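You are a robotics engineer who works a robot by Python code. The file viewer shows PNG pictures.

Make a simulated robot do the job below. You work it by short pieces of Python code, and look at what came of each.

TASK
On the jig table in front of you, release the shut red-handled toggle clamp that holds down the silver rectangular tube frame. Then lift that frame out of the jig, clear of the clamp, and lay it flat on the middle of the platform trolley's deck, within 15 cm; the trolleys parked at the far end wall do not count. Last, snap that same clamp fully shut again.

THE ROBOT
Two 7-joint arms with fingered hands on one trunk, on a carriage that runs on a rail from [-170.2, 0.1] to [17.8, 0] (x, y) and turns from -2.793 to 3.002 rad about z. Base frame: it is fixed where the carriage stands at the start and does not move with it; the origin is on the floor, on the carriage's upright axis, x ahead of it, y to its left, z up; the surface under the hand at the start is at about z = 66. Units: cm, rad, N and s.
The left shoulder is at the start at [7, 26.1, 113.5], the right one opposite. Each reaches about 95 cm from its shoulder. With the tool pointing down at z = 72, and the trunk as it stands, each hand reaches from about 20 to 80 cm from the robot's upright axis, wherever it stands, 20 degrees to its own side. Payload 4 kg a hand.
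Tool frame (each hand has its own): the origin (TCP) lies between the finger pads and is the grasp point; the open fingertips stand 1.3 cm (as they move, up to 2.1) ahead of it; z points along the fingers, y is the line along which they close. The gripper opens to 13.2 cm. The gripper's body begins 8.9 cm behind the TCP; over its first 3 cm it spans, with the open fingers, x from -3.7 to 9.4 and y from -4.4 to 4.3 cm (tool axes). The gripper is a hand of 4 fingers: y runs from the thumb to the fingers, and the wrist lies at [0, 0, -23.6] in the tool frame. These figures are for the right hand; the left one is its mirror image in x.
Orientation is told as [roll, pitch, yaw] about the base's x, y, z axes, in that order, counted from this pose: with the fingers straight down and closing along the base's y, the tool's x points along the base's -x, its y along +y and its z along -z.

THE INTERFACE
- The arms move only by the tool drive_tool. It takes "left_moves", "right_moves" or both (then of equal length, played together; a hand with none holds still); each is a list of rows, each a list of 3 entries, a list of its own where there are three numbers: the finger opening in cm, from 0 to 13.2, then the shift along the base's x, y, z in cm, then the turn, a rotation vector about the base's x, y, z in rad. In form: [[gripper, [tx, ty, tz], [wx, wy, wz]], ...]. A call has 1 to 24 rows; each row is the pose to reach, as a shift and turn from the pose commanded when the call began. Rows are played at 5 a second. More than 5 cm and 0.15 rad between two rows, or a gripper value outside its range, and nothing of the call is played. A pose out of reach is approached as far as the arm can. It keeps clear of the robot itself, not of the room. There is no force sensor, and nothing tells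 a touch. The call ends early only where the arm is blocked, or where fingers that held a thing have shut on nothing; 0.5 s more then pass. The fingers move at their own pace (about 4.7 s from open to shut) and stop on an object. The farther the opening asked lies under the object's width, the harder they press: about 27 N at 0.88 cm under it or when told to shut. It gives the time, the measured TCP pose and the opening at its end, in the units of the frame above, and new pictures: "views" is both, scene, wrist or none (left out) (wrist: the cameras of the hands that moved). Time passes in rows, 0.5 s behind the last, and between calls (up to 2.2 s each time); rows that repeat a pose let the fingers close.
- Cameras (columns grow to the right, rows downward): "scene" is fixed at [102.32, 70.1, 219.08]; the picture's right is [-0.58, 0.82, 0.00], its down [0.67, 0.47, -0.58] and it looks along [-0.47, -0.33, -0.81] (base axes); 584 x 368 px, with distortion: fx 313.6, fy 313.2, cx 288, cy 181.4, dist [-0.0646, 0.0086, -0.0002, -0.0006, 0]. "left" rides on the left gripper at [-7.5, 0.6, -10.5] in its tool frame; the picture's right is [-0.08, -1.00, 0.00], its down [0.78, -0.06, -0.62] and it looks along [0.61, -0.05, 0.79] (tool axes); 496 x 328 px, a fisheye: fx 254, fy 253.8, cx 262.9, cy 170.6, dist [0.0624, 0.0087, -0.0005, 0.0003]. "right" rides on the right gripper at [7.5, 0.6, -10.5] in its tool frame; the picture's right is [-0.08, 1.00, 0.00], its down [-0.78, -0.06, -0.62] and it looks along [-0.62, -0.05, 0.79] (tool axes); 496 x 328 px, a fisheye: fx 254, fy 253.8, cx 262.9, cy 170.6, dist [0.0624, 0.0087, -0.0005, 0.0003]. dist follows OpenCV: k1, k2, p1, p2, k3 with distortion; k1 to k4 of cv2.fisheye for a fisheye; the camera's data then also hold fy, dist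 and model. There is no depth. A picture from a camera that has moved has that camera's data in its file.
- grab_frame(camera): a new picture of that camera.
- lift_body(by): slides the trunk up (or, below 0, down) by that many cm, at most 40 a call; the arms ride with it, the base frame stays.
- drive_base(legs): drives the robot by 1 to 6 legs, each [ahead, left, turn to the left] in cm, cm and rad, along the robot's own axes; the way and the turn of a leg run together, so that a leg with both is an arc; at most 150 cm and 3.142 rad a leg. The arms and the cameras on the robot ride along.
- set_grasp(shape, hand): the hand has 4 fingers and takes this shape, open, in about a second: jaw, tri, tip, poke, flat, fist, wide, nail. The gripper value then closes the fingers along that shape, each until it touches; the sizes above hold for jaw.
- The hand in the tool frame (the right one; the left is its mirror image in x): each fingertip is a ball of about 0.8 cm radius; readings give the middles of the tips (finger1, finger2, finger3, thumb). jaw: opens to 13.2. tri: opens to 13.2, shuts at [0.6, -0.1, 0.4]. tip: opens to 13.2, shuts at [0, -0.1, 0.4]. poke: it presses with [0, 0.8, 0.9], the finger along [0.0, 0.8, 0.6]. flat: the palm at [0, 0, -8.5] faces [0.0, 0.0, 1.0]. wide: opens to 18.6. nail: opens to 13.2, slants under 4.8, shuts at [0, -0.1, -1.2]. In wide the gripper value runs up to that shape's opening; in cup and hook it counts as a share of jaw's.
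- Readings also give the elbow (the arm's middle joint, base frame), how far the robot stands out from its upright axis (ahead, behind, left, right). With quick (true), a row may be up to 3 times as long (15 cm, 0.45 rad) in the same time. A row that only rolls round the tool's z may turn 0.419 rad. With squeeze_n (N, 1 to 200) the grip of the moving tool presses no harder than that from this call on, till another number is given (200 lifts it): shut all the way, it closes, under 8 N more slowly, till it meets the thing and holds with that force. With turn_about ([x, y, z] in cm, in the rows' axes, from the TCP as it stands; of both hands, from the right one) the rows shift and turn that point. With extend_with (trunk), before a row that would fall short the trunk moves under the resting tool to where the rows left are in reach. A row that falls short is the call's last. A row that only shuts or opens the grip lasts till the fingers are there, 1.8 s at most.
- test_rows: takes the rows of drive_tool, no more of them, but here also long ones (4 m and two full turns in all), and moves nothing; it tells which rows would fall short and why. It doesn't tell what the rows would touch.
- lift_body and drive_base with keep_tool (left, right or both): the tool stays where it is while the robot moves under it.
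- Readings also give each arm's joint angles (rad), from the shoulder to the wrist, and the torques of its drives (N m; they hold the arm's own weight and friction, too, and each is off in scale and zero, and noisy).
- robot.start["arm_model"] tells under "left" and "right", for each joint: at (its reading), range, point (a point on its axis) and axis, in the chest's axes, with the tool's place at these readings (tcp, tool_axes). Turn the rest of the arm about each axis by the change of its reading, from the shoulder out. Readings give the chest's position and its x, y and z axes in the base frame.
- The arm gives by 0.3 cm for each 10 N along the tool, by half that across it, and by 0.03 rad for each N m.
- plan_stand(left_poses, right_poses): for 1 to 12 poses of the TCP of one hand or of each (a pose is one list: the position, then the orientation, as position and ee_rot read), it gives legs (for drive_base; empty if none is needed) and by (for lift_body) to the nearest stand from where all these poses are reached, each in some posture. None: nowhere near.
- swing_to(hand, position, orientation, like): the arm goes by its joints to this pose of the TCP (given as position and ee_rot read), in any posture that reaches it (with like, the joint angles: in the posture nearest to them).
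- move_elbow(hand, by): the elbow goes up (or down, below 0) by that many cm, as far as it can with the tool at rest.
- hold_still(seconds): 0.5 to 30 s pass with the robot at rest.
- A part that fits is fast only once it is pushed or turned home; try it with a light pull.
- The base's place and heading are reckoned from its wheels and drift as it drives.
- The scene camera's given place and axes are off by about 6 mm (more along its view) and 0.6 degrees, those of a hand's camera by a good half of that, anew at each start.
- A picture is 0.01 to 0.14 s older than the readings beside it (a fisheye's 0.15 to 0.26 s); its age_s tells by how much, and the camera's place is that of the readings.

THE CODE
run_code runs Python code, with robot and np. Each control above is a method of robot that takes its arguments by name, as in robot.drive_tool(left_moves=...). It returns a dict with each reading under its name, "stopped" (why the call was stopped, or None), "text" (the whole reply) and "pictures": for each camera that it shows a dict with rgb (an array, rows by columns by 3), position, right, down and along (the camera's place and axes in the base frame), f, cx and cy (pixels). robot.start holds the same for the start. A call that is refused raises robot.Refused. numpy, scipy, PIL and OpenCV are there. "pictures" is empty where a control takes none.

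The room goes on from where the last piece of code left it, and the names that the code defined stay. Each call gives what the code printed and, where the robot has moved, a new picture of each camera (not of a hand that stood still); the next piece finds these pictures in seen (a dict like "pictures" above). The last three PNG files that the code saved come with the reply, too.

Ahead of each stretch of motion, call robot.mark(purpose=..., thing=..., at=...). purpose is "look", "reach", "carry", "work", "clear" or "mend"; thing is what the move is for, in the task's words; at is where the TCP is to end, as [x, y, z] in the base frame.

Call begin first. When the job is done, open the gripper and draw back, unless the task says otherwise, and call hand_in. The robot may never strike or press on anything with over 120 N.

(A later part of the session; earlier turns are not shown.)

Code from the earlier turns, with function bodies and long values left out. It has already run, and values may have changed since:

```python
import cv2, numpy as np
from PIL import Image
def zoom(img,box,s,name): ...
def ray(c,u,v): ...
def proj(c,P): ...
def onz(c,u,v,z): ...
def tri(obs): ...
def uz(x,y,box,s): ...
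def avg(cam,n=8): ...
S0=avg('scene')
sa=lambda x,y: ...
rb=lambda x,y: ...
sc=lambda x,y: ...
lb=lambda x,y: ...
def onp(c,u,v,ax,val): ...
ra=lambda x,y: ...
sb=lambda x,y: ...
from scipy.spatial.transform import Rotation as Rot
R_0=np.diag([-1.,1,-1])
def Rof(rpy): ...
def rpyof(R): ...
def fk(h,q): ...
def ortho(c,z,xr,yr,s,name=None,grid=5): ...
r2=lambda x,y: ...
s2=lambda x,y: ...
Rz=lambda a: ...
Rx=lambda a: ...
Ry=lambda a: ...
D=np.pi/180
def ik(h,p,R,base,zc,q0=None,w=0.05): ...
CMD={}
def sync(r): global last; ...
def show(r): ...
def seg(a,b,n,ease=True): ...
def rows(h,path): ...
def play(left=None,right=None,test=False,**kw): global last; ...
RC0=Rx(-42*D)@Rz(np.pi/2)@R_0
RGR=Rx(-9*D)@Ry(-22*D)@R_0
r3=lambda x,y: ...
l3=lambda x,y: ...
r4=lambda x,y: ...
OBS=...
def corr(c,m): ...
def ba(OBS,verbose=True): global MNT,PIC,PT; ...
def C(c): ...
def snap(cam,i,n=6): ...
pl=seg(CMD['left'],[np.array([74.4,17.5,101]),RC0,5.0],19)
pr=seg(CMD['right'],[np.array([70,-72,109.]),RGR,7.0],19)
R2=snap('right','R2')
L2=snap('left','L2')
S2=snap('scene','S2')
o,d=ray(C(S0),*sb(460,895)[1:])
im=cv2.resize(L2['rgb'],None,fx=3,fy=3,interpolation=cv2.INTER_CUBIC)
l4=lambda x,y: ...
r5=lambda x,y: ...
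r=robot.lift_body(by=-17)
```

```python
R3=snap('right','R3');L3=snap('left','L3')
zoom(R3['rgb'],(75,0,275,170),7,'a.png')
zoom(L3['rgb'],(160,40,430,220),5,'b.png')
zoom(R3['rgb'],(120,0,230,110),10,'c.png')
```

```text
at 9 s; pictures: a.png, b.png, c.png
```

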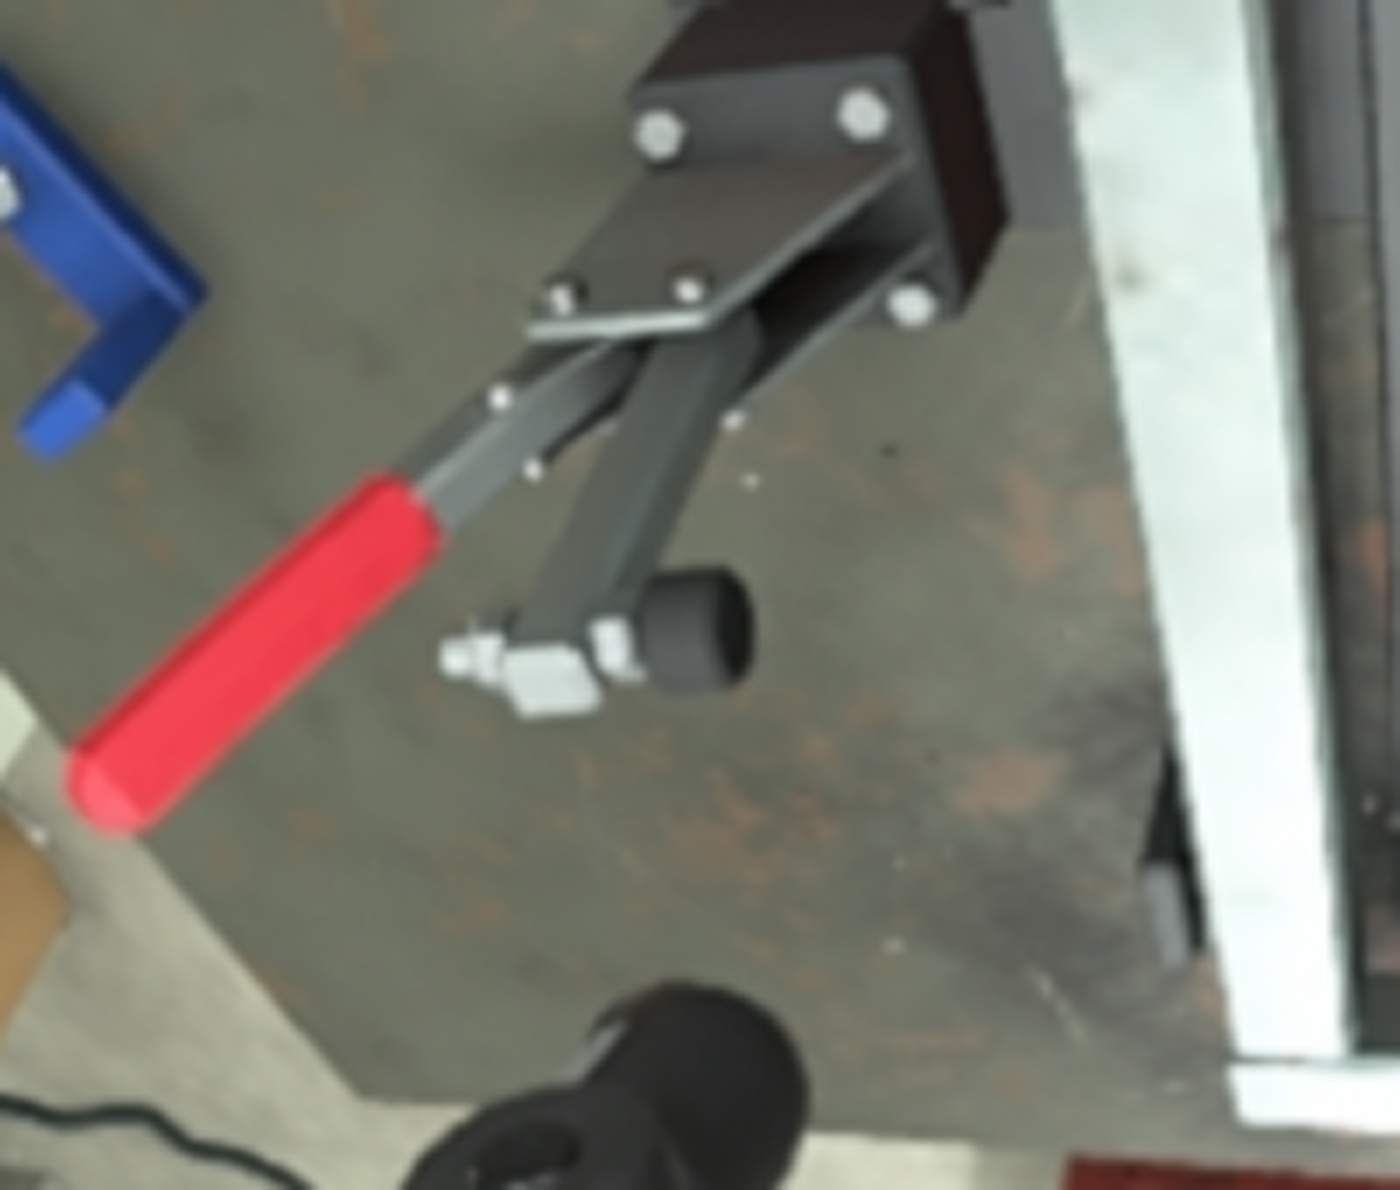

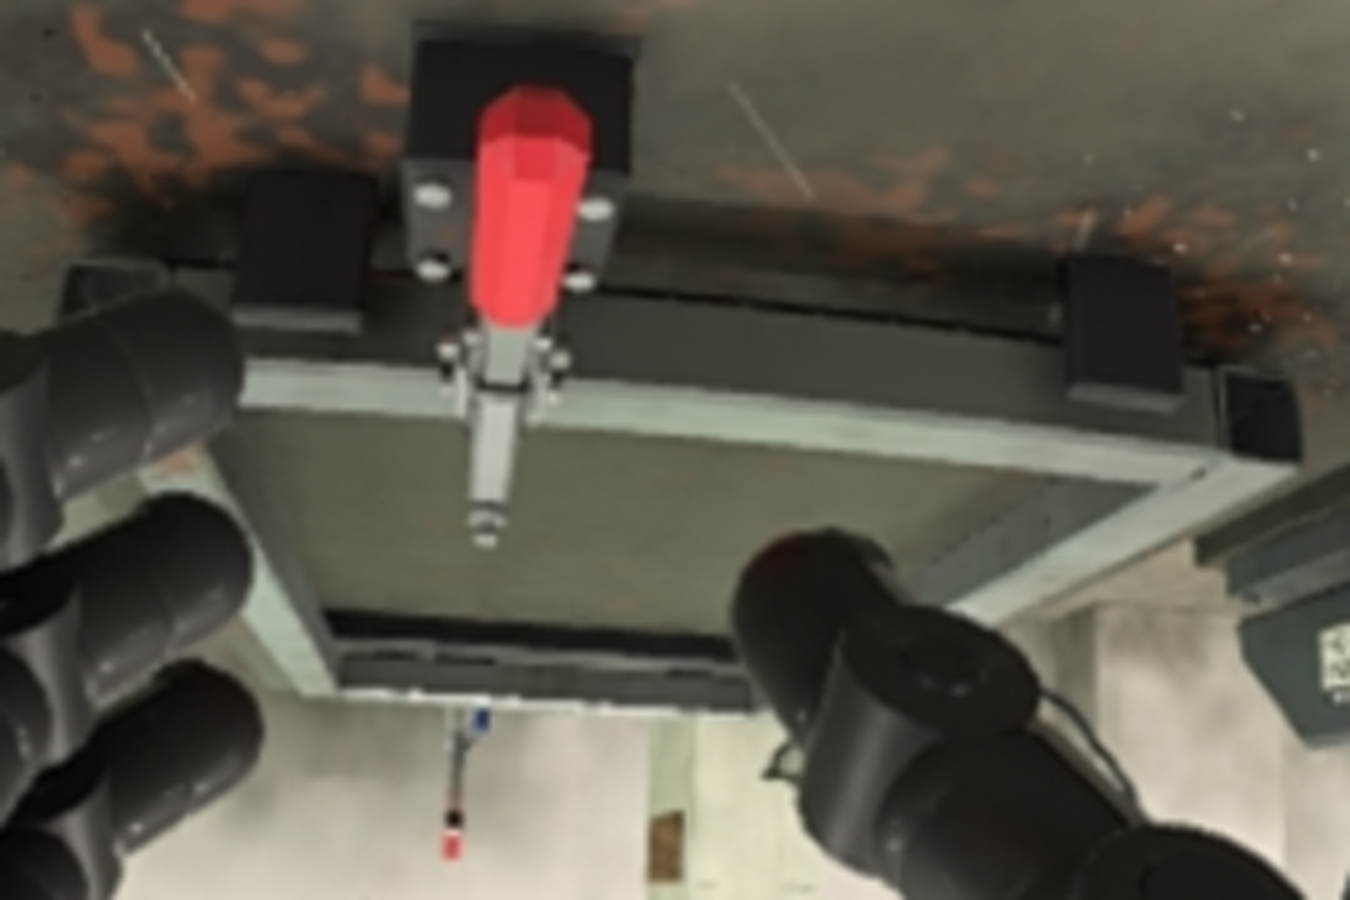

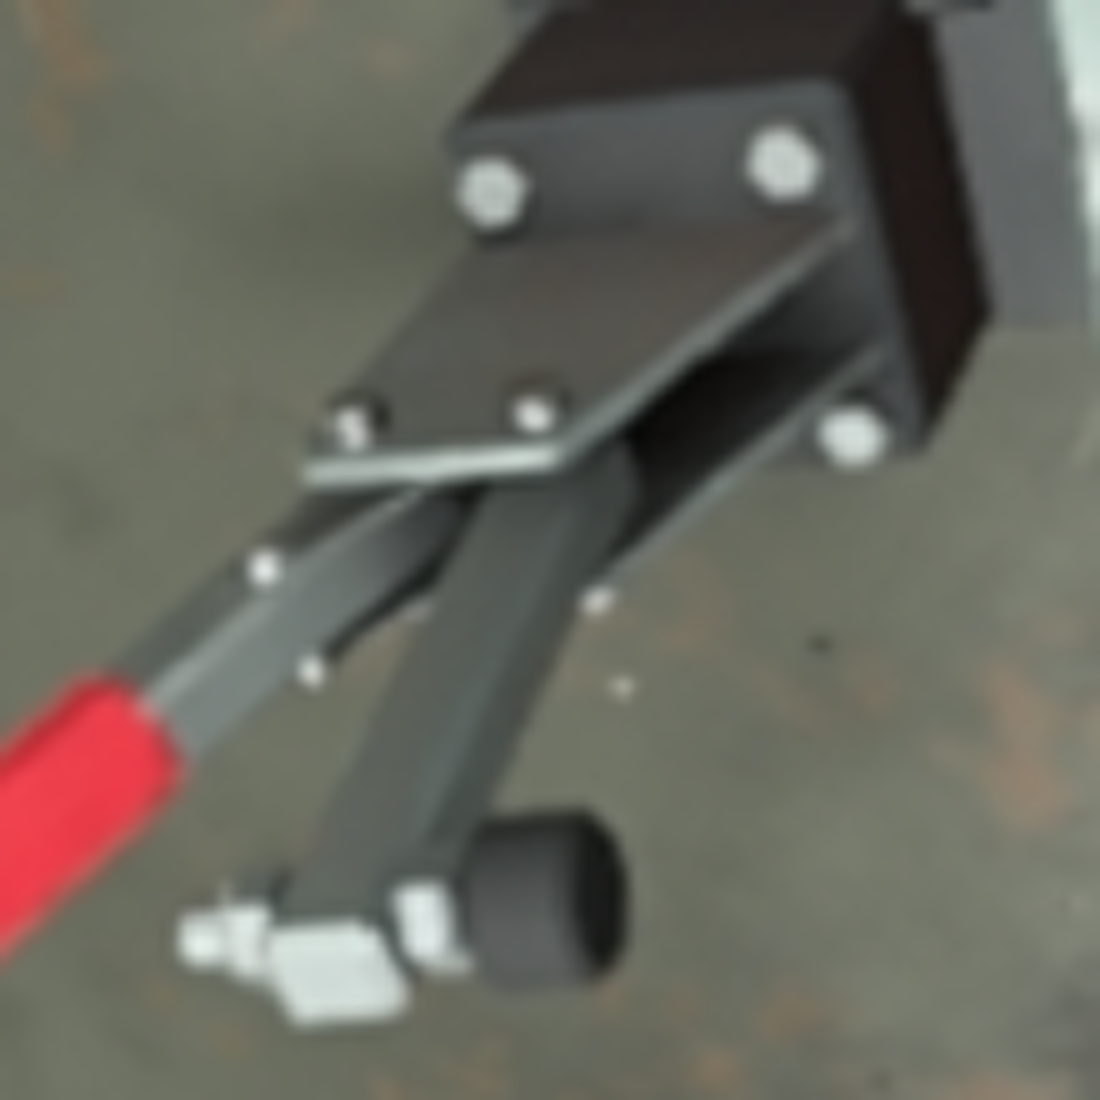

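```python
r6=lambda x,y:(R3,*uz(x,y,(75,0),7)); l5=lambda x,y:(L3,*uz(x,y,(160,40),5))
OBS['FR'].append(r6(1240,1122));OBS['FL'].append(l5(1301,463));OBS['NR'].append(l5(303,695))
OBS['boltNB'].append(l5(432,195));OBS['boltFB'].append(l5(595,208));OBS['boltNF'].append(l5(433,269));OBS['boltFF'].append(l5(579,280))
OBS['tipc'].append(l5(535,146));OBS['spin'].append(l5(485,540));OBS['pinB_n'].append(l5(446,348));OBS['pinB_f'].append(l5(563,357))
OBS['tip2c'].append(r6(118,778));OBS['red2'].append(r6(402,513));OBS['spin2'].append(r6(460,657));OBS['pad2'].append(r6(697,631))
OBS['pin2n']=[ra(328,460),r6(688,286)];OBS['pin2B']=[ra(275,475),r6(563,295)]
OBS['b2NB']=[ra(370,357),r6(659,133),r4(15,272)];OBS['b2NF']=[ra(461,335),r6(862,115),r4(37,259)];OBS['b2FF']=[ra(537,465),r6(911,304),r4(54,297)]
OBS['pin2C']=[r6(500,397),r5(497,-100)][:1]+[ra(230,535)]
OBS['tableFR'].append(r6(362,1099))
OBS['stopR']=[r6(1160,868),r5(857,388)]
OBS['FRin']=[r6(1346,1057),r5(985,544)]
OBS['FLb']=[l5(1291,374),l4(1212,115)]
OBS['scratch']=[l5(731,84),r3(522,512)]
del OBS['pin2f']
ba(OBS)
a=PT['tip2c']-PT['pin2B'];b=PT['tipc']-(PT['pinB_n']+PT['pinB_f'])/2
print(np.degrees(np.arctan2(a[2],-a[1])),np.hypot(a[1],a[2]),np.degrees(np.arctan2(b[2],b[1])),np.hypot(b[1],b[2]))
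for p in[(1050,0),(1243,0),(1140,550),(1300,550)]: print(onz(C(R3),*r6(*p)[1:],PT['FR'][2]))
```

```text
NL [60.78 -5.81 71.82] 0.9
NR [ 60.95 -78.49  72.17] 0.3
FL [102.44  -5.77  71.75] 0.2
FR [102.51 -79.01  72.02] 0.4
boltNF [72.53 -1.73 70.31] 0.7
boltNB [72.55  2.24 70.27] 0.4
boltFF [76.61 -1.75 70.32] 0.1
boltFB [76.6   2.31 70.35] 0.6
tipc [74.58 13.44 75.83] 0.4
red [74.6   7.19 75.5 ] 0.4
spin [74.57 -7.29 76.46] 0.9
pinA_n [73.25  0.2  74.67] 0.5
pinB_n [73.21  2.71 74.62] 0.6
pinC_n [73.77  4.63 75.47] 0.8
pinB_f [75.91  2.71 74.65] 0.4
tablec [51.6  41.85 65.4 ] 0.6
deckFR [ 8.78 55.51 28.88] 0.1
deckBR [-65.1   55.13  31.2 ] 0.3
deckFRb [ 9.51 55.16 10.67] 0.0
barN1 [68.64 27.29 68.75] 0.1
sticker [139.36 -46.74  68.49] 0.4
pad2 [ 74.68 -82.42  81.72] 0.5
spin2 [ 74.63 -86.13  82.21] 0.4
pin2n [ 73.22 -84.75  74.79] 0.1
tip2c [ 74.65 -91.66  84.49] 0.2
red2 [ 74.58 -89.03  78.78] 0.5
tableFR [ 114.71 -119.7    66.45] 0.9
pin2B [ 73.21 -87.16  74.76] 0.5
b2NB [ 72.61 -87.02  70.23] 0.6
b2NF [ 72.53 -82.92  70.35] 0.8
b2FF [ 76.62 -82.95  70.28] 0.5
pin2C [ 73.92 -87.83  76.61] 0.0
stopR [ 92.39 -80.15  71.05] 0.3
FRin [ 99.14 -75.71  71.81] 0.1
FLb [102.53  -5.93  68.36] 0.2
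scratch [80.08  2.15 66.03] 0.0
scene [ 0.6  -0.22 -0.31] [0.21 0.07 0.54]
right [ 0.28  0.08 -0.51] [-0.26  0.14 -0.07]
left [ 0.11 -0.09  0.06] [ 0.04  0.05 -0.35]
65.1770094880151 10.715390447838365 6.355974202607885 10.801568511008702
[ 69.98 -78.65  72.02]
[ 70.13 -75.64  72.02]
[ 81.39 -78.8   72.02]
[ 81.3  -75.6   72.02]
at 9 s; pictures: none, as the robot has not moved
```

```python
PIV=np.array([74.5,2.62,74.65]);RH=8.8
def hpose(ang,tilt,g,r=RH,back=0.3,piv=None):
    R=Rx(tilt*D)@Rz(np.pi/2)@R_0
    P=(PIV if piv is None else piv)+r*np.array([0,np.cos(ang*D),np.sin(ang*D)])
    return [P-back*R[:,2],R,g]
g0=hpose(6.2,-34,4.0)
robot.mark(purpose='reach',thing='red handle of the shut toggle clamp',at=g0[0].tolist())
p=seg(CMD['left'],g0,8)+[hpose(6.2,-34,0.0)]
r=play(p)
print(r['left_fingertips'])
arc=[hpose(6.2+59*s,-34+52*s,0) for s in np.linspace(0,1,15)[1:]]
play(arc,test=True)
```

```text
stopped: None t 13.6
left [74.47, 11.61, 75.72] [-0.003, 0.595, 1.568] w 0.95 q [1.662, 0.777, -1.827, 1.58, -1.012, 0.988, 0.59] tau [18.47, 0.02, 7.0, -0.38, 1.14, -0.38, -0.12] elbow [53.19, 49.96, 98.31]
right [70.13, -72.24, 92.08] [-0.169, -0.372, 0.064] w 6.99 q [2.185, 1.438, -1.756, 1.154, -1.702, 1.587, 1.22] tau [10.31, -12.59, 7.51, 0.16, 0.68, -0.29, 0.01] elbow [31.55, -62.95, 100.65]
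[17.54, -0.18, 0.005] [17.47, 0.09, 96.52]
[[-2.32, 0.17, 0.34], [0.0, 1.06, 0.39], [2.29, 0.89, 0.48], [0.04, -1.66, 0.25]]
every row is in reach
left fingertips at the last pose, as now bent (base frame): [[74.3, 8.6, 83.2], [73.5, 6.5, 82.3], [73.6, 4.3, 81.6], [76.2, 6.4, 82.5]]
at 14 s; pictures: scene, left
```

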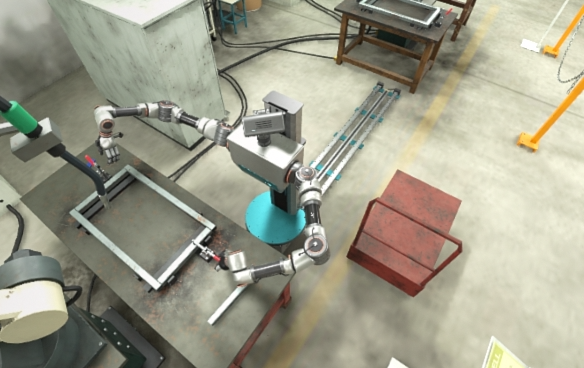

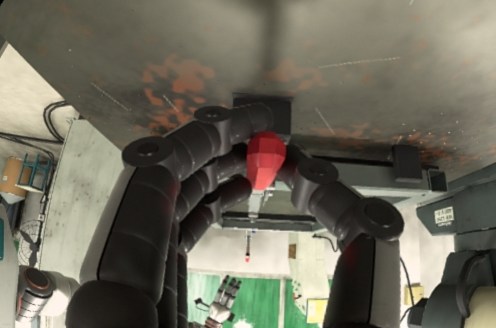

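```python
PIV[0]=74.58
ss=np.linspace(0,1,17)[1:];ss=0.4*ss+0.6*(3*ss**2-2*ss**3)
arc=[hpose(6.2+59*s,-34+52*s,0) for s in ss]
robot.mark(purpose='work',thing='red handle of the toggle clamp',at=arc[-1][0].tolist())
r=play(arc);print(r['left_fingertips'])
S=snap('scene','x');L=snap('left','x')
zoom(S['rgb'],(170,205,250,285),12,'a.png');zoom(L['rgb'],(100,40,420,260),4,'b.png')
```

```text
stopped: stopped in row 9 (left hand): the held thing left the tool; the commanded pose is now the measured one t 15.6
left [74.55, 9.92, 80.06] [-0.002, 0.126, 1.577] w 0.0 q [1.941, 0.475, -1.972, 1.477, -1.138, 1.29, 0.888] tau [20.66, -0.6, 5.57, -3.02, 0.72, -0.12, -0.16] elbow [57.05, 40.76, 108.1]
right [70.04, -72.11, 91.92] [-0.169, -0.369, 0.064] w 6.99 q [2.185, 1.436, -1.756, 1.154, -1.702, 1.587, 1.222] tau [10.43, -12.87, 7.66, 0.11, 0.78, -0.33, 0.01] elbow [31.52, -62.85, 100.6]
[17.54, -0.18, 0.005] [17.47, 0.07, 96.49]
[[-2.34, 0.22, 0.52], [-0.02, 0.77, 0.64], [2.25, 0.32, 0.35], [0.01, -0.79, 0.17]]
at 16 s; pictures: scene, left, a.png, b.png
```

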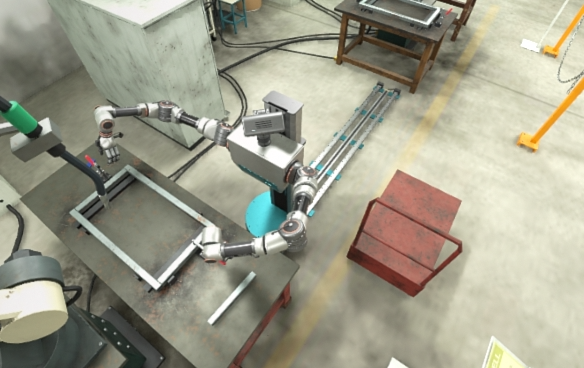

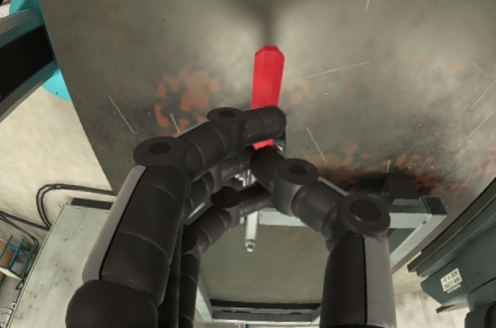

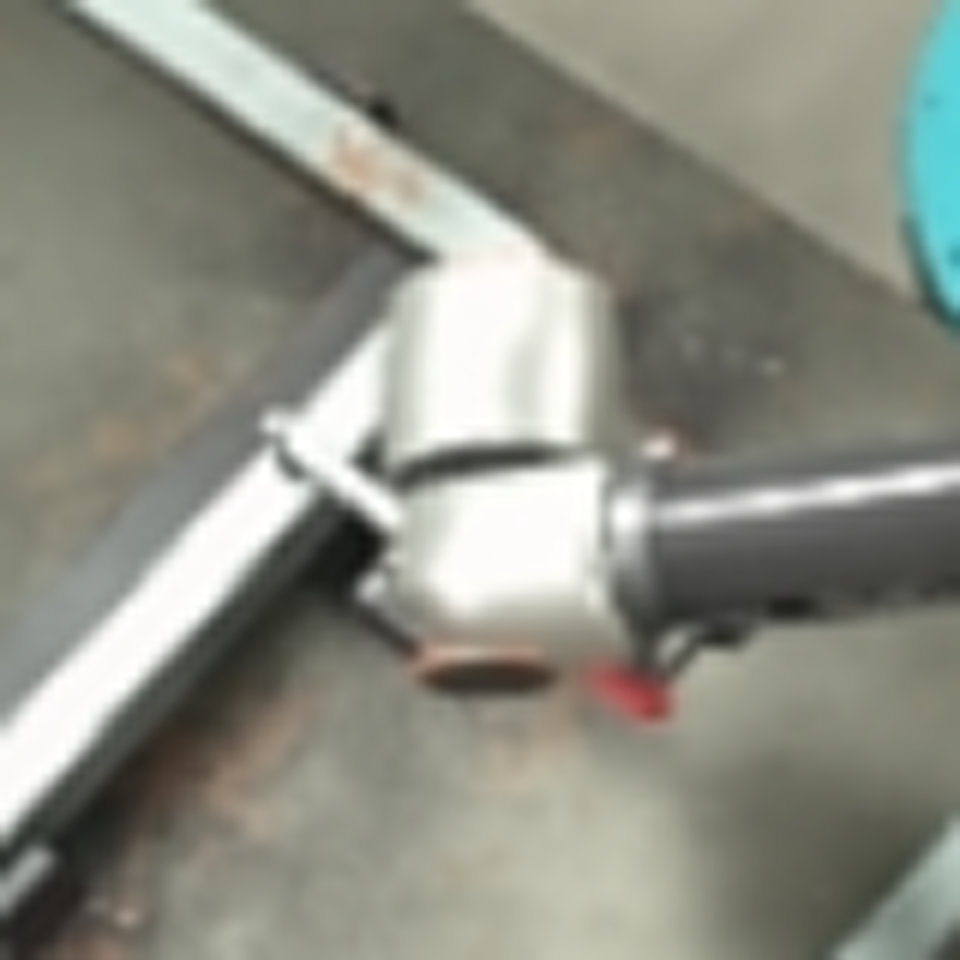

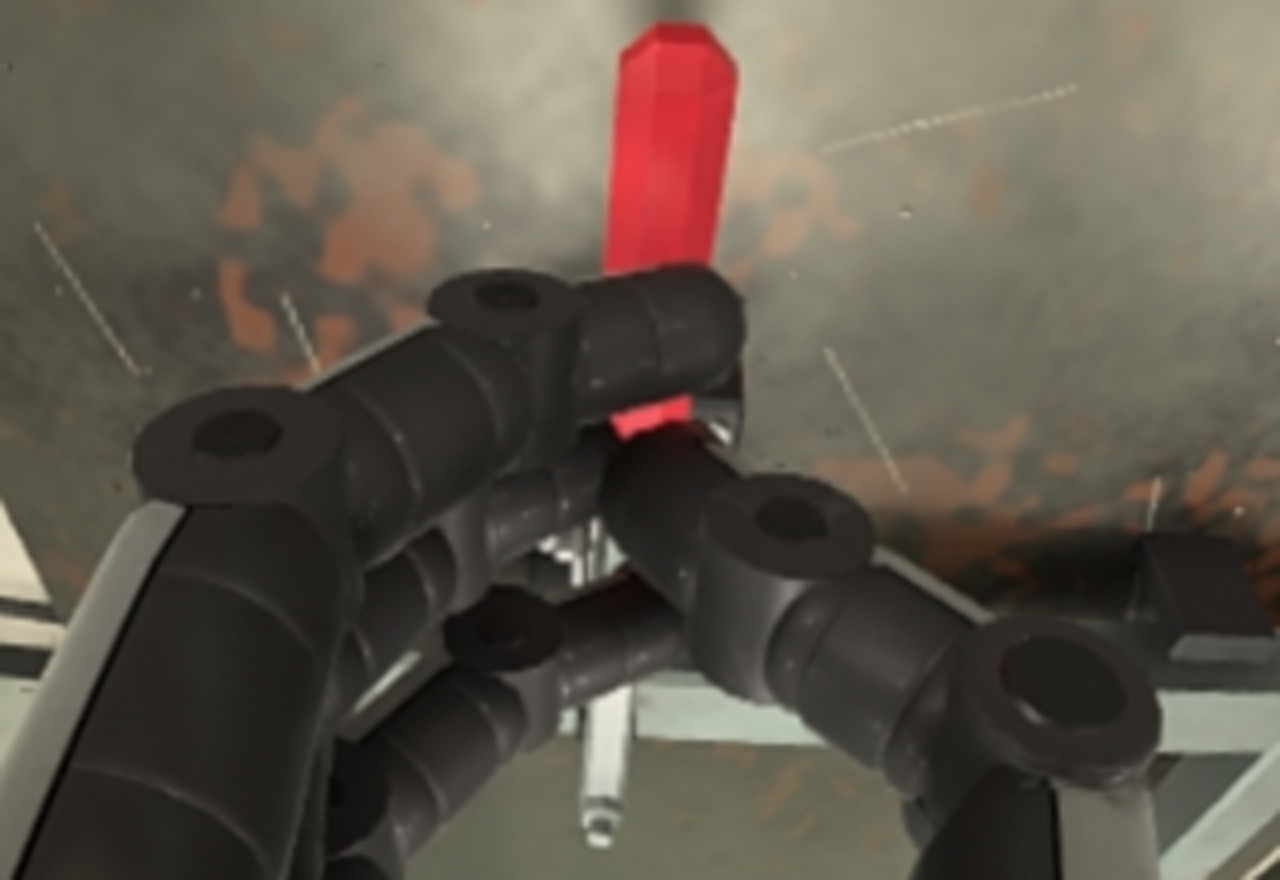

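```python
pT=np.array(last['left_position']);RT=Rof(last['left_ee_rot'])
def intool(c,u,v,x,pT,RT):
    o,d=ray(C(c),u,v);o=RT.T@(o-pT);d=RT.T@d;return o+d*(x-o[0])/d[0]
for nm,px,x in(('PIP',(208,432),-3.3),('DIP',(507,295),-3.25),('tip',(690,322),-2.34),('tDIP',(791,515),-1.0),('tPIP',(1040,700),-1.1)):
    print(nm,intool(L,*uz(*px,(100,40),4),x,pT,RT))
print('tipc px',(proj(C(L),PT['tipc'])[0]-[100,40])*4+1.5, onp(C(L),*uz(620,75,(100,40),4),2,75.8),onp(C(L),*uz(738,80,(100,40),4),2,75.8))
```

```text
PIP [-3.3   3.42 -4.23]
DIP [-3.25  1.51 -1.6 ]
tip [-2.34 -0.33 -0.07]
tDIP [-1.  -1.5 -1.7]
tPIP [-1.1  -3.51 -4.32]
tipc px [672.82  86.27] [73.85 13.53 75.8 ] [75.44 13.61 75.8 ]
at 16 s; pictures: none, as the robot has not moved
```

```python
sync(last);CMD['left'][2]=0
g1=hpose(6.2,5,4.2,r=8.3,back=-1.9)
robot.mark(purpose='mend',thing='red handle of the shut toggle clamp',at=g1[0].tolist())
a=[CMD['left'][0],CMD['left'][1],4.2]
mid=hpose(6.2,2,4.2,r=8.3,back=3.0)
p=seg(a,mid,6,False)+seg(mid,g1,5)+[hpose(6.2,5,0,r=8.3,back=-1.9)]
r=play(p);print(r['left_fingertips'])
tau0=np.array(r['left_joint torques'])
```

```text
stopped: None t 20.7
left [74.71, 10.93, 73.57] [-0.001, -0.08, 1.569] w 0.02 q [1.897, 0.358, -2.068, 1.433, -1.25, 1.323, 0.949] tau [20.54, -1.23, 5.55, -0.97, 1.63, 0.79, -0.24] elbow [58.83, 36.39, 106.68]
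right [70.07, -72.09, 91.93] [-0.169, -0.369, 0.064] w 6.99 q [2.185, 1.436, -1.754, 1.154, -1.702, 1.587, 1.222] tau [10.27, -12.31, 7.61, 0.14, 0.68, -0.31, 0.03] elbow [31.52, -62.85, 100.6]
[17.54, -0.18, 0.005] [17.6, 0.05, 96.57]
[[-2.26, 0.29, 0.33], [-0.03, 0.38, 0.45], [2.33, 0.33, 0.3], [0.01, -0.79, 0.17]]
at 21 s; pictures: scene, left
```

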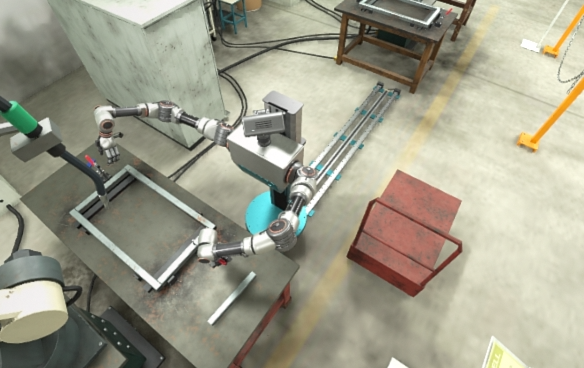

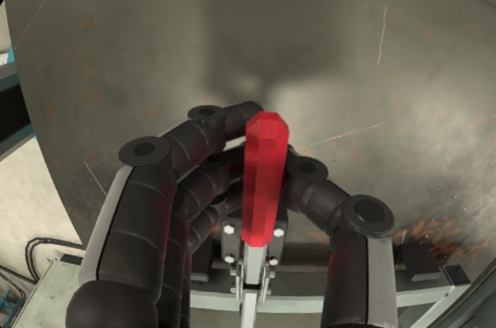

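```python
angs=[8,10,12,14,16,18,20,22,24]
p=[hpose(a,5+(a-6.2)*0.6,0,r=8.3,back=-1.9) for a in angs]
robot.mark(purpose='work',thing='red handle of the toggle clamp',at=p[-1][0].tolist())
r=play(p);print(r['left_fingertips'],p[-1][0])
S=snap('scene','x');L=snap('left','x')
zoom(S['rgb'],(170,205,250,285),12,'a.png');zoom(L['rgb'],(100,68,420,328),4,'b.png')
```

```text
stopped: None t 22.8
left [75.07, 11.1, 74.12] [0.011, -0.275, 1.57] w 0.0 q [1.929, 0.232, -2.117, 1.363, -1.264, 1.456, 0.986] tau [42.64, 2.35, 15.93, -5.79, 3.21, 3.38, -0.17] elbow [59.5, 32.25, 108.17]
right [70.5, -71.94, 91.82] [-0.17, -0.366, 0.065] w 6.99 q [2.187, 1.436, -1.754, 1.152, -1.702, 1.588, 1.22] tau [9.97, -12.15, 7.59, 0.2, 0.67, -0.3, 0.05] elbow [31.52, -62.85, 100.6]
[17.54, -0.18, 0.005] [17.81, 0.05, 96.54]
[[-2.35, 0.71, 0.61], [-0.04, 0.4, 0.65], [2.33, -0.06, 0.15], [0.02, -0.76, 0.33]] [74.58 10.72 76.2 ]
at 23 s; pictures: scene, right, left, a.png, b.png
```

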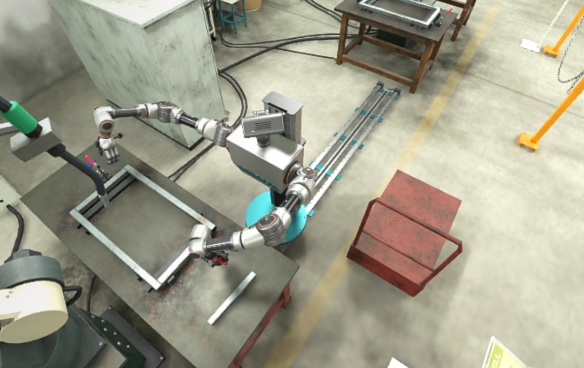

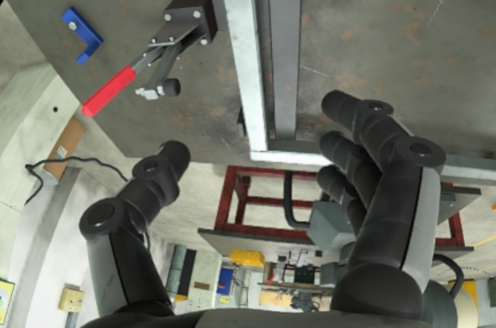

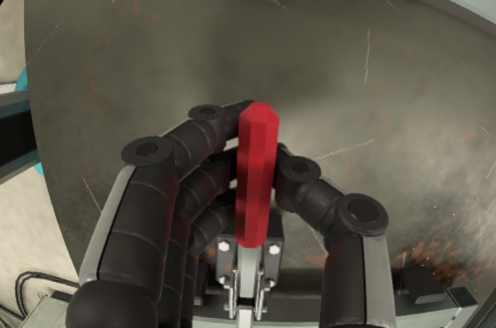

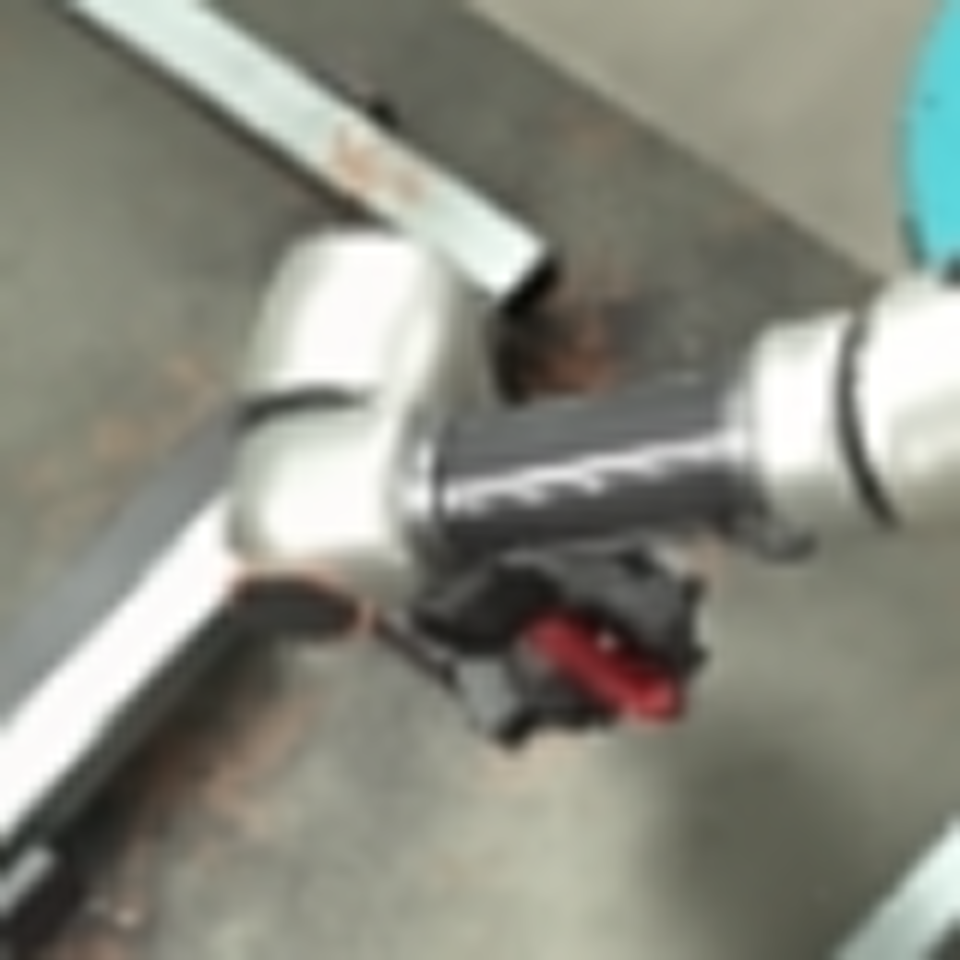

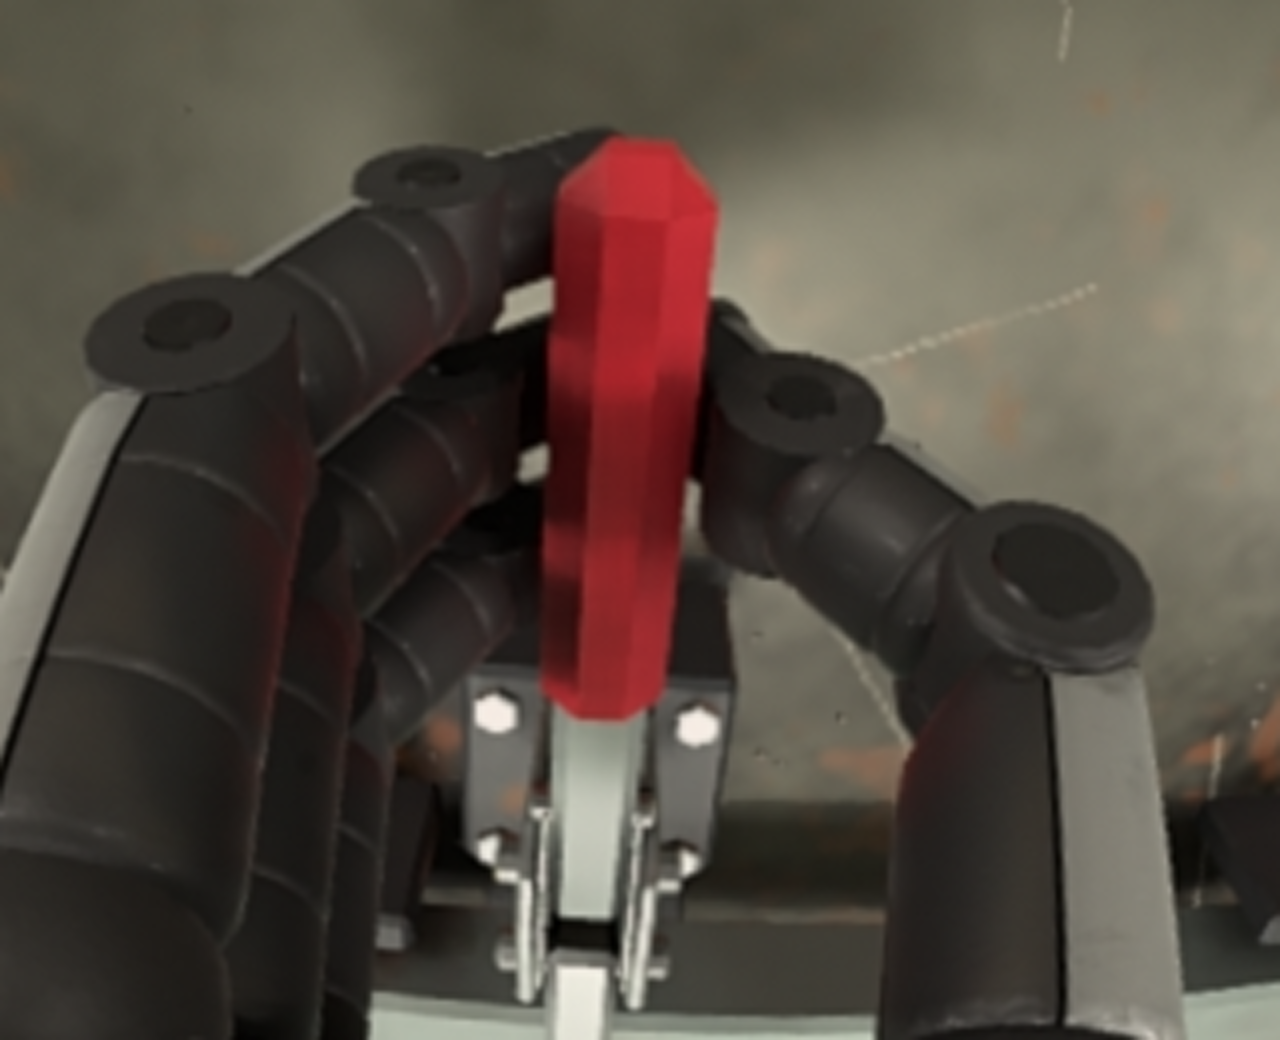

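```python
def jac(h,q):
    q=np.array(q,float);p,R,_=fk(h,q);J=np.zeros((6,7))
    for i in range(7):
        d=q.copy();d[i]+=1e-4;p2,R2_,_=fk(h,d);J[:3,i]=(p2-p)/1e-4/100;J[3:,i]=Rot.from_matrix(R2_@R.T).as_rotvec()/1e-4
    return J
def force(h,r,t0):
    J=jac(h,r[h+'_joint angles']);dt=np.array(r[h+'_joint torques'])-t0
    F=np.linalg.lstsq(J[:3].T,dt,rcond=None)[0];return np.array(r['chest axes']).T@F,dt-J[:3].T@F
print(force('left',last,tau0))
def redmask(im):
    a=im.astype(int);return (a[...,0]>1.9*a[...,1])&(a[...,0]>1.6*a[...,2])&(a[...,0]>90)
for nm,px in(('tipc',(637,212)),('red',(605,700))): print(nm,onp(C(L),*uz(*px,(100,68),4),1,PT[nm][1]),PT[nm])
for nm in('boltNB','boltFB','pinB_n','pinB_f','tipc'): print(nm,(proj(C(L),PT[nm])[0]-[100,68])*4+1.5)
zoom(np.hstack([S0['rgb'][245:275,205:235],S['rgb'][245:275,205:235]]),(0,0,60,30),20,'a.png')
```

```text
(array([-1.1 ,  2.51, 44.62]), array([-0.01,  0.44, -0.  ,  0.05,  0.54, -0.47,  0.07]))
tipc [74.63 13.44 75.29] [74.58 13.44 75.83]
red [74.68  7.19 75.54] [74.6   7.19 75.5 ]
boltNB [491.54 721.37]
boltFB [695.31 734.5 ]
pinB_n [499.91 871.92]
pinB_f [667.07 883.99]
tipc [631.52 221.99]
at 23 s; pictures: a.png
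```

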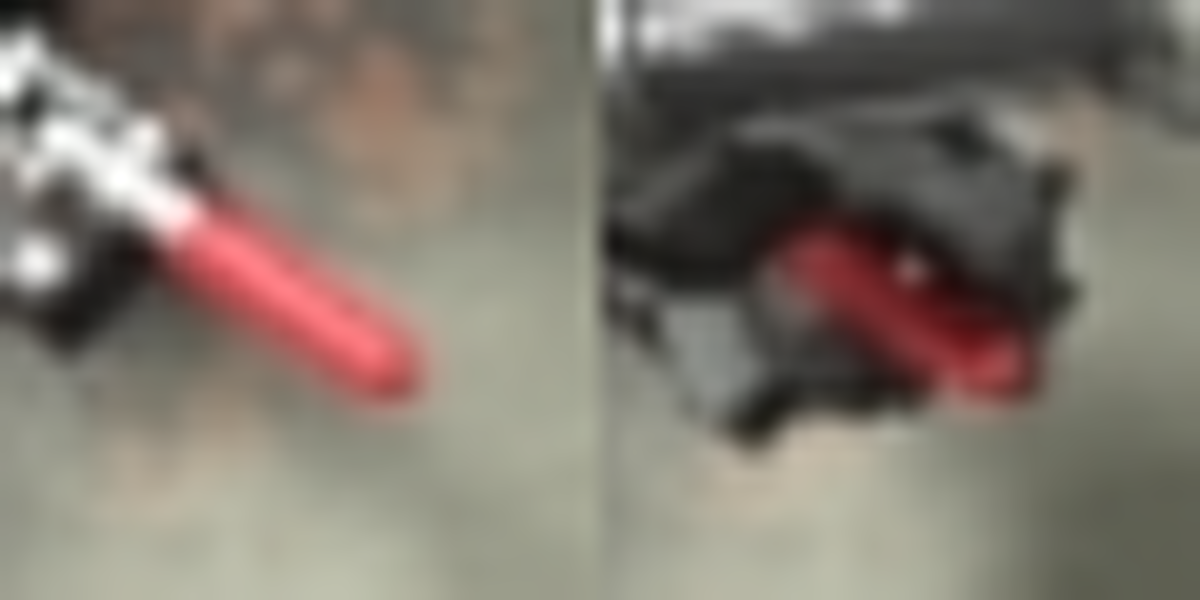

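```python
p=[hpose(a,16+(a-24)*0.3,0,r=8.4,back=-1.9) for a in (26,28,30,31.5,33)]
robot.mark(purpose='work',thing='red handle of the toggle clamp',at=p[-1][0].tolist())
r=play(p);print(r['left_fingertips'],p[-1][0]);print(force('left',last,tau0))
S=snap('scene','x');L=snap('left','x')
zoom(S['rgb'],(170,205,250,285),12,'a.png');zoom(L['rgb'],(100,68,420,328),4,'b.png')
```

```text
stopped: None t 24.3
left [74.78, 10.36, 77.14] [0.0, -0.323, 1.566] w 0.0 q [1.967, 0.188, -2.108, 1.328, -1.244, 1.525, 0.977] tau [22.19, -0.4, 5.9, -2.54, 1.66, 0.88, -0.15] elbow [59.61, 30.58, 109.42]
right [70.35, -72.0, 92.04] [-0.169, -0.367, 0.063] w 6.99 q [2.183, 1.438, -1.756, 1.155, -1.7, 1.583, 1.222] tau [10.47, -12.52, 7.93, -0.15, 0.62, -0.26, 0.05] elbow [31.66, -62.53, 100.54]
[17.54, -0.18, 0.005] [17.56, 0.13, 96.51]
[[-2.25, -0.7, -0.15], [0.03, 0.75, 0.67], [2.29, -0.35, 0.1], [-0.06, -0.36, 0.11]] [74.58 10.27 77.43]
(array([2.39, 0.6 , 2.65]), array([-0.15,  0.08, -0.01, -0.41,  0.53,  0.13,  0.09]))
at 24 s; pictures: scene, left, a.png, b.png
```

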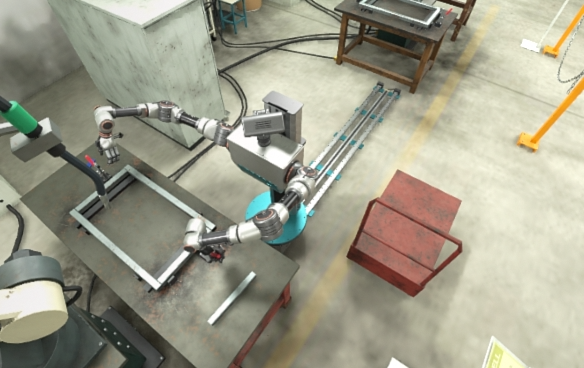

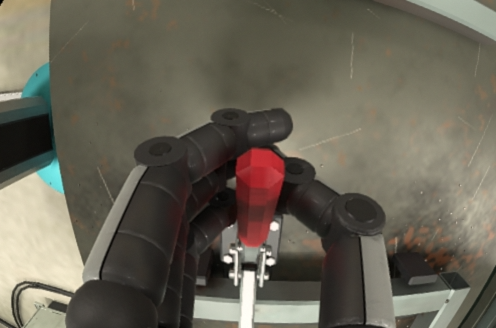

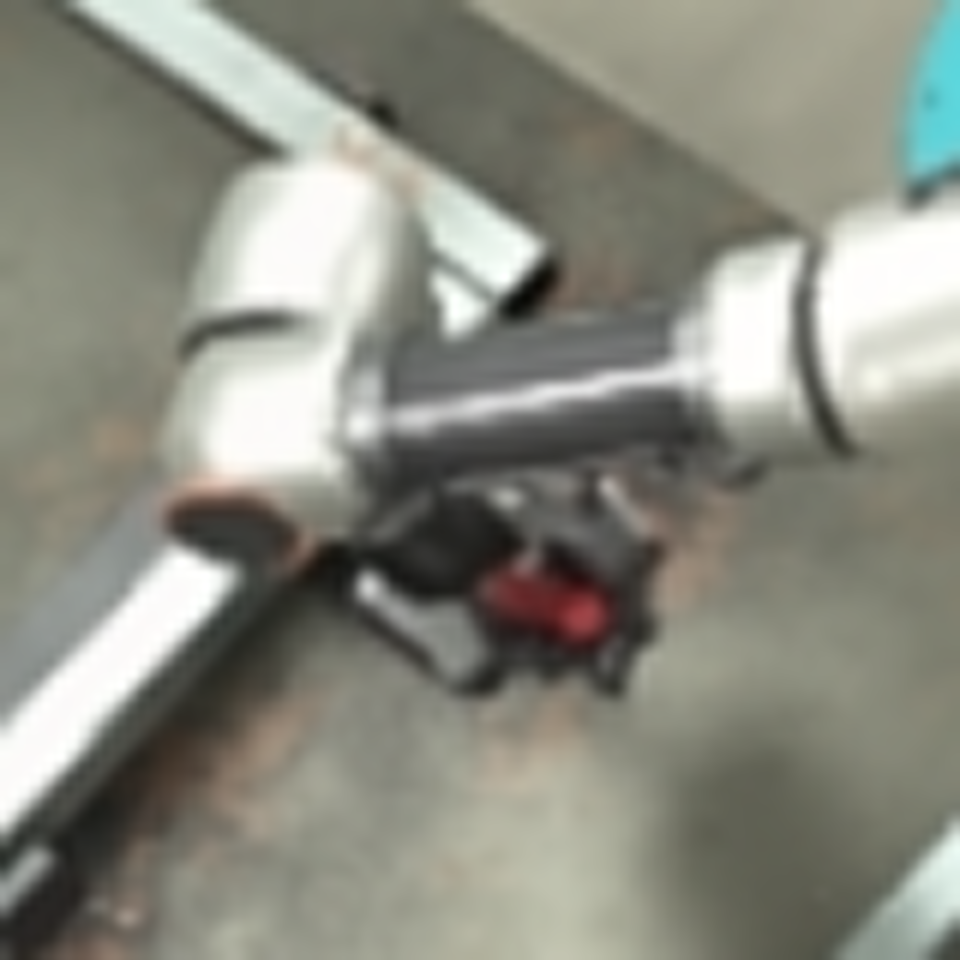

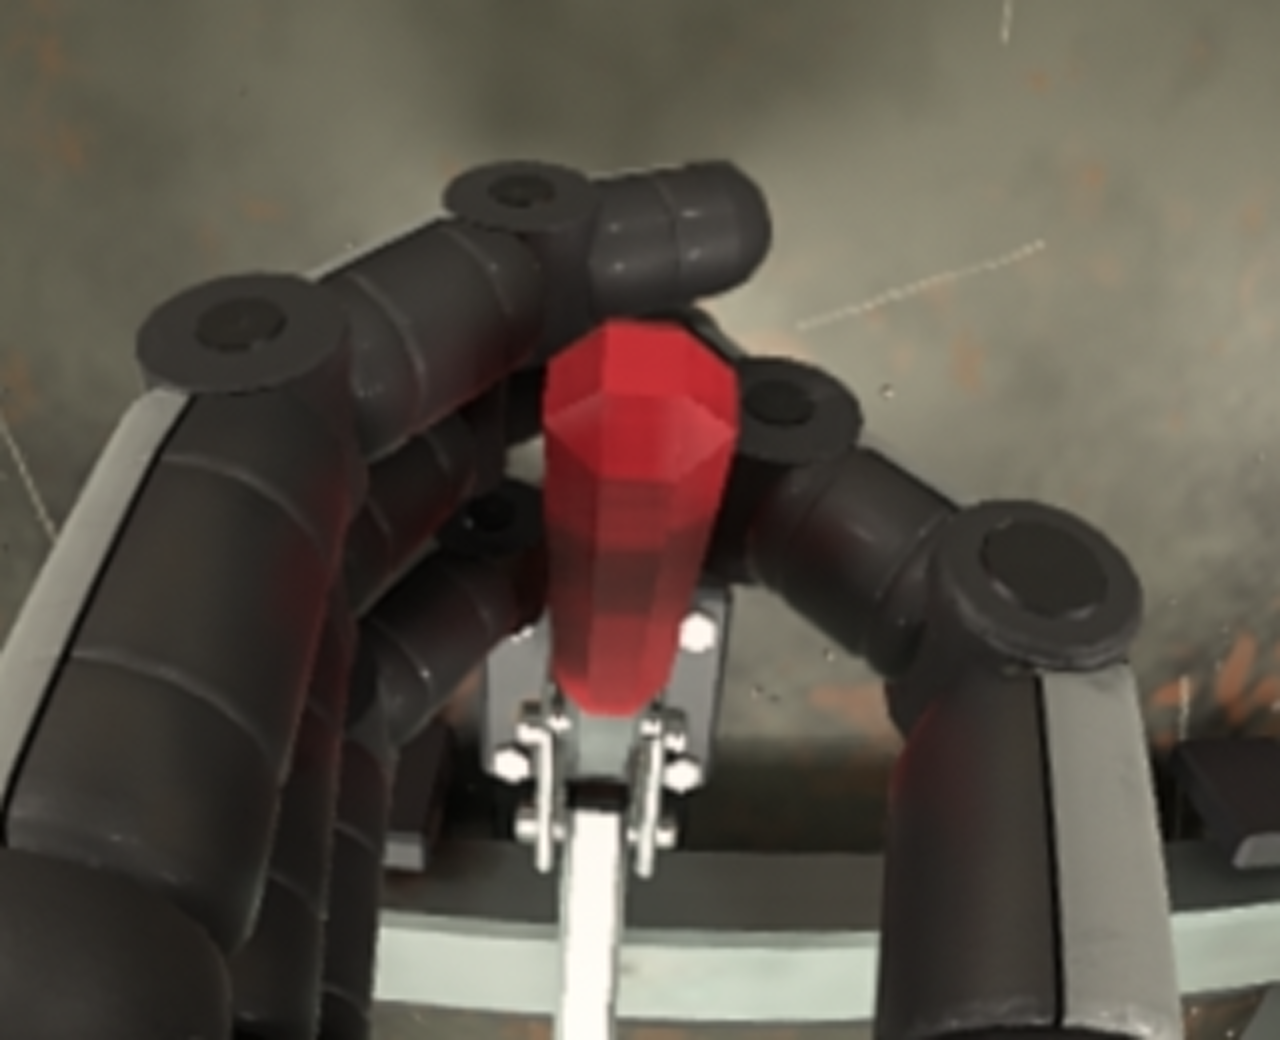

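```python
def hangle(c,u,v,r=10.8):
    A=np.arange(0,75,.25);P=PIV+r*np.stack([0*A,np.cos(A*D),np.sin(A*D)],1)
    e=np.linalg.norm(proj(C(c),P)-[u,v],axis=1);return A[e.argmin()],e.min()
print(hangle(L,*uz(641,410,(100,68),4)),hangle(S,*uz(585,618,(170,205),12)))
def f3pose(a3,r3,tilt,g):
    R=Rx(tilt*D)@Rz(np.pi/2)@R_0
    P=PIV+r3*np.array([0,np.cos(a3*D),np.sin(a3*D)])
    return [P-R@np.array([2.3,0,0.1]),R,g]
c=CMD['left'];f=c[0]+c[1]@np.array([2.3,0,.1])-PIV;a30=np.degrees(np.arctan2(f[2],f[1]));r30=np.hypot(f[1],f[2]);print(a30,r30)
p=[f3pose(a30+(48.5-a30)*s,r30+(6.6-r30)*s,18.7+9*s,0) for s in np.linspace(0,1,9)[1:]]
play(p,test=True);print(p[-1][0])
```

```text
(np.float64(37.0), np.float64(0.6810653941622961)) (np.float64(37.0), np.float64(0.17451334102865942))
19.43376907739826 5.840211067329196
every row is in reach
left fingertips at the last pose, as now bent (base frame): [[75.4, 10.8, 82.0], [74.0, 9.2, 80.1], [75.0, 6.9, 79.6], [75.1, 8.9, 80.6]]
[74.58  8.98 80.75]
at 24 s; pictures: scene
```

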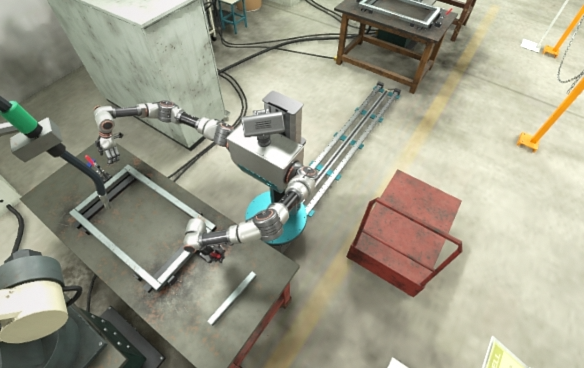

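```python
p=[f3pose(a30+(49.5-a30)*s,r30+(6.6-r30)*s,18.7+9*s,0) for s in (.1,.24,.4,.56,.7,.83,.93,1)]
robot.mark(purpose='work',thing='red handle of the toggle clamp',at=p[-1][0].tolist())
r=play(p);print(r['left_fingertips'],p[-1][0]);print(force('left',last,tau0))
S=snap('scene','x');L=snap('left','x')
zoom(S['rgb'],(170,205,250,285),12,'a.png');zoom(L['rgb'],(100,68,420,328),4,'b.png')
```

```text
stopped: None t 26.4
left [74.65, 9.11, 80.5] [0.004, -0.486, 1.567] w 0.0 q [2.009, 0.058, -2.131, 1.22, -1.23, 1.679, 0.963] tau [23.31, 1.28, 5.73, -4.96, 0.6, -0.13, -0.07] elbow [58.87, 25.82, 110.72]
right [69.97, -72.06, 92.07] [-0.169, -0.372, 0.066] w 6.99 q [2.185, 1.436, -1.756, 1.154, -1.702, 1.585, 1.222] tau [9.94, -12.56, 7.48, 0.02, 0.78, -0.34, 0.03] elbow [31.66, -62.53, 100.54]
[17.53, -0.18, 0.005] [17.51, -0.0, 96.7]
[[-2.33, -0.79, -0.07], [-0.03, 0.88, 0.79], [2.29, -0.35, 0.1], [0.01, 0.01, -0.05]] [74.58  8.9  80.83]
(array([9.9 , 0.34, 3.17]), array([-0.4 ,  0.61,  0.34, -0.66,  0.98,  0.06,  0.17]))
at 26 s; pictures: scene, left, a.png, b.png
```

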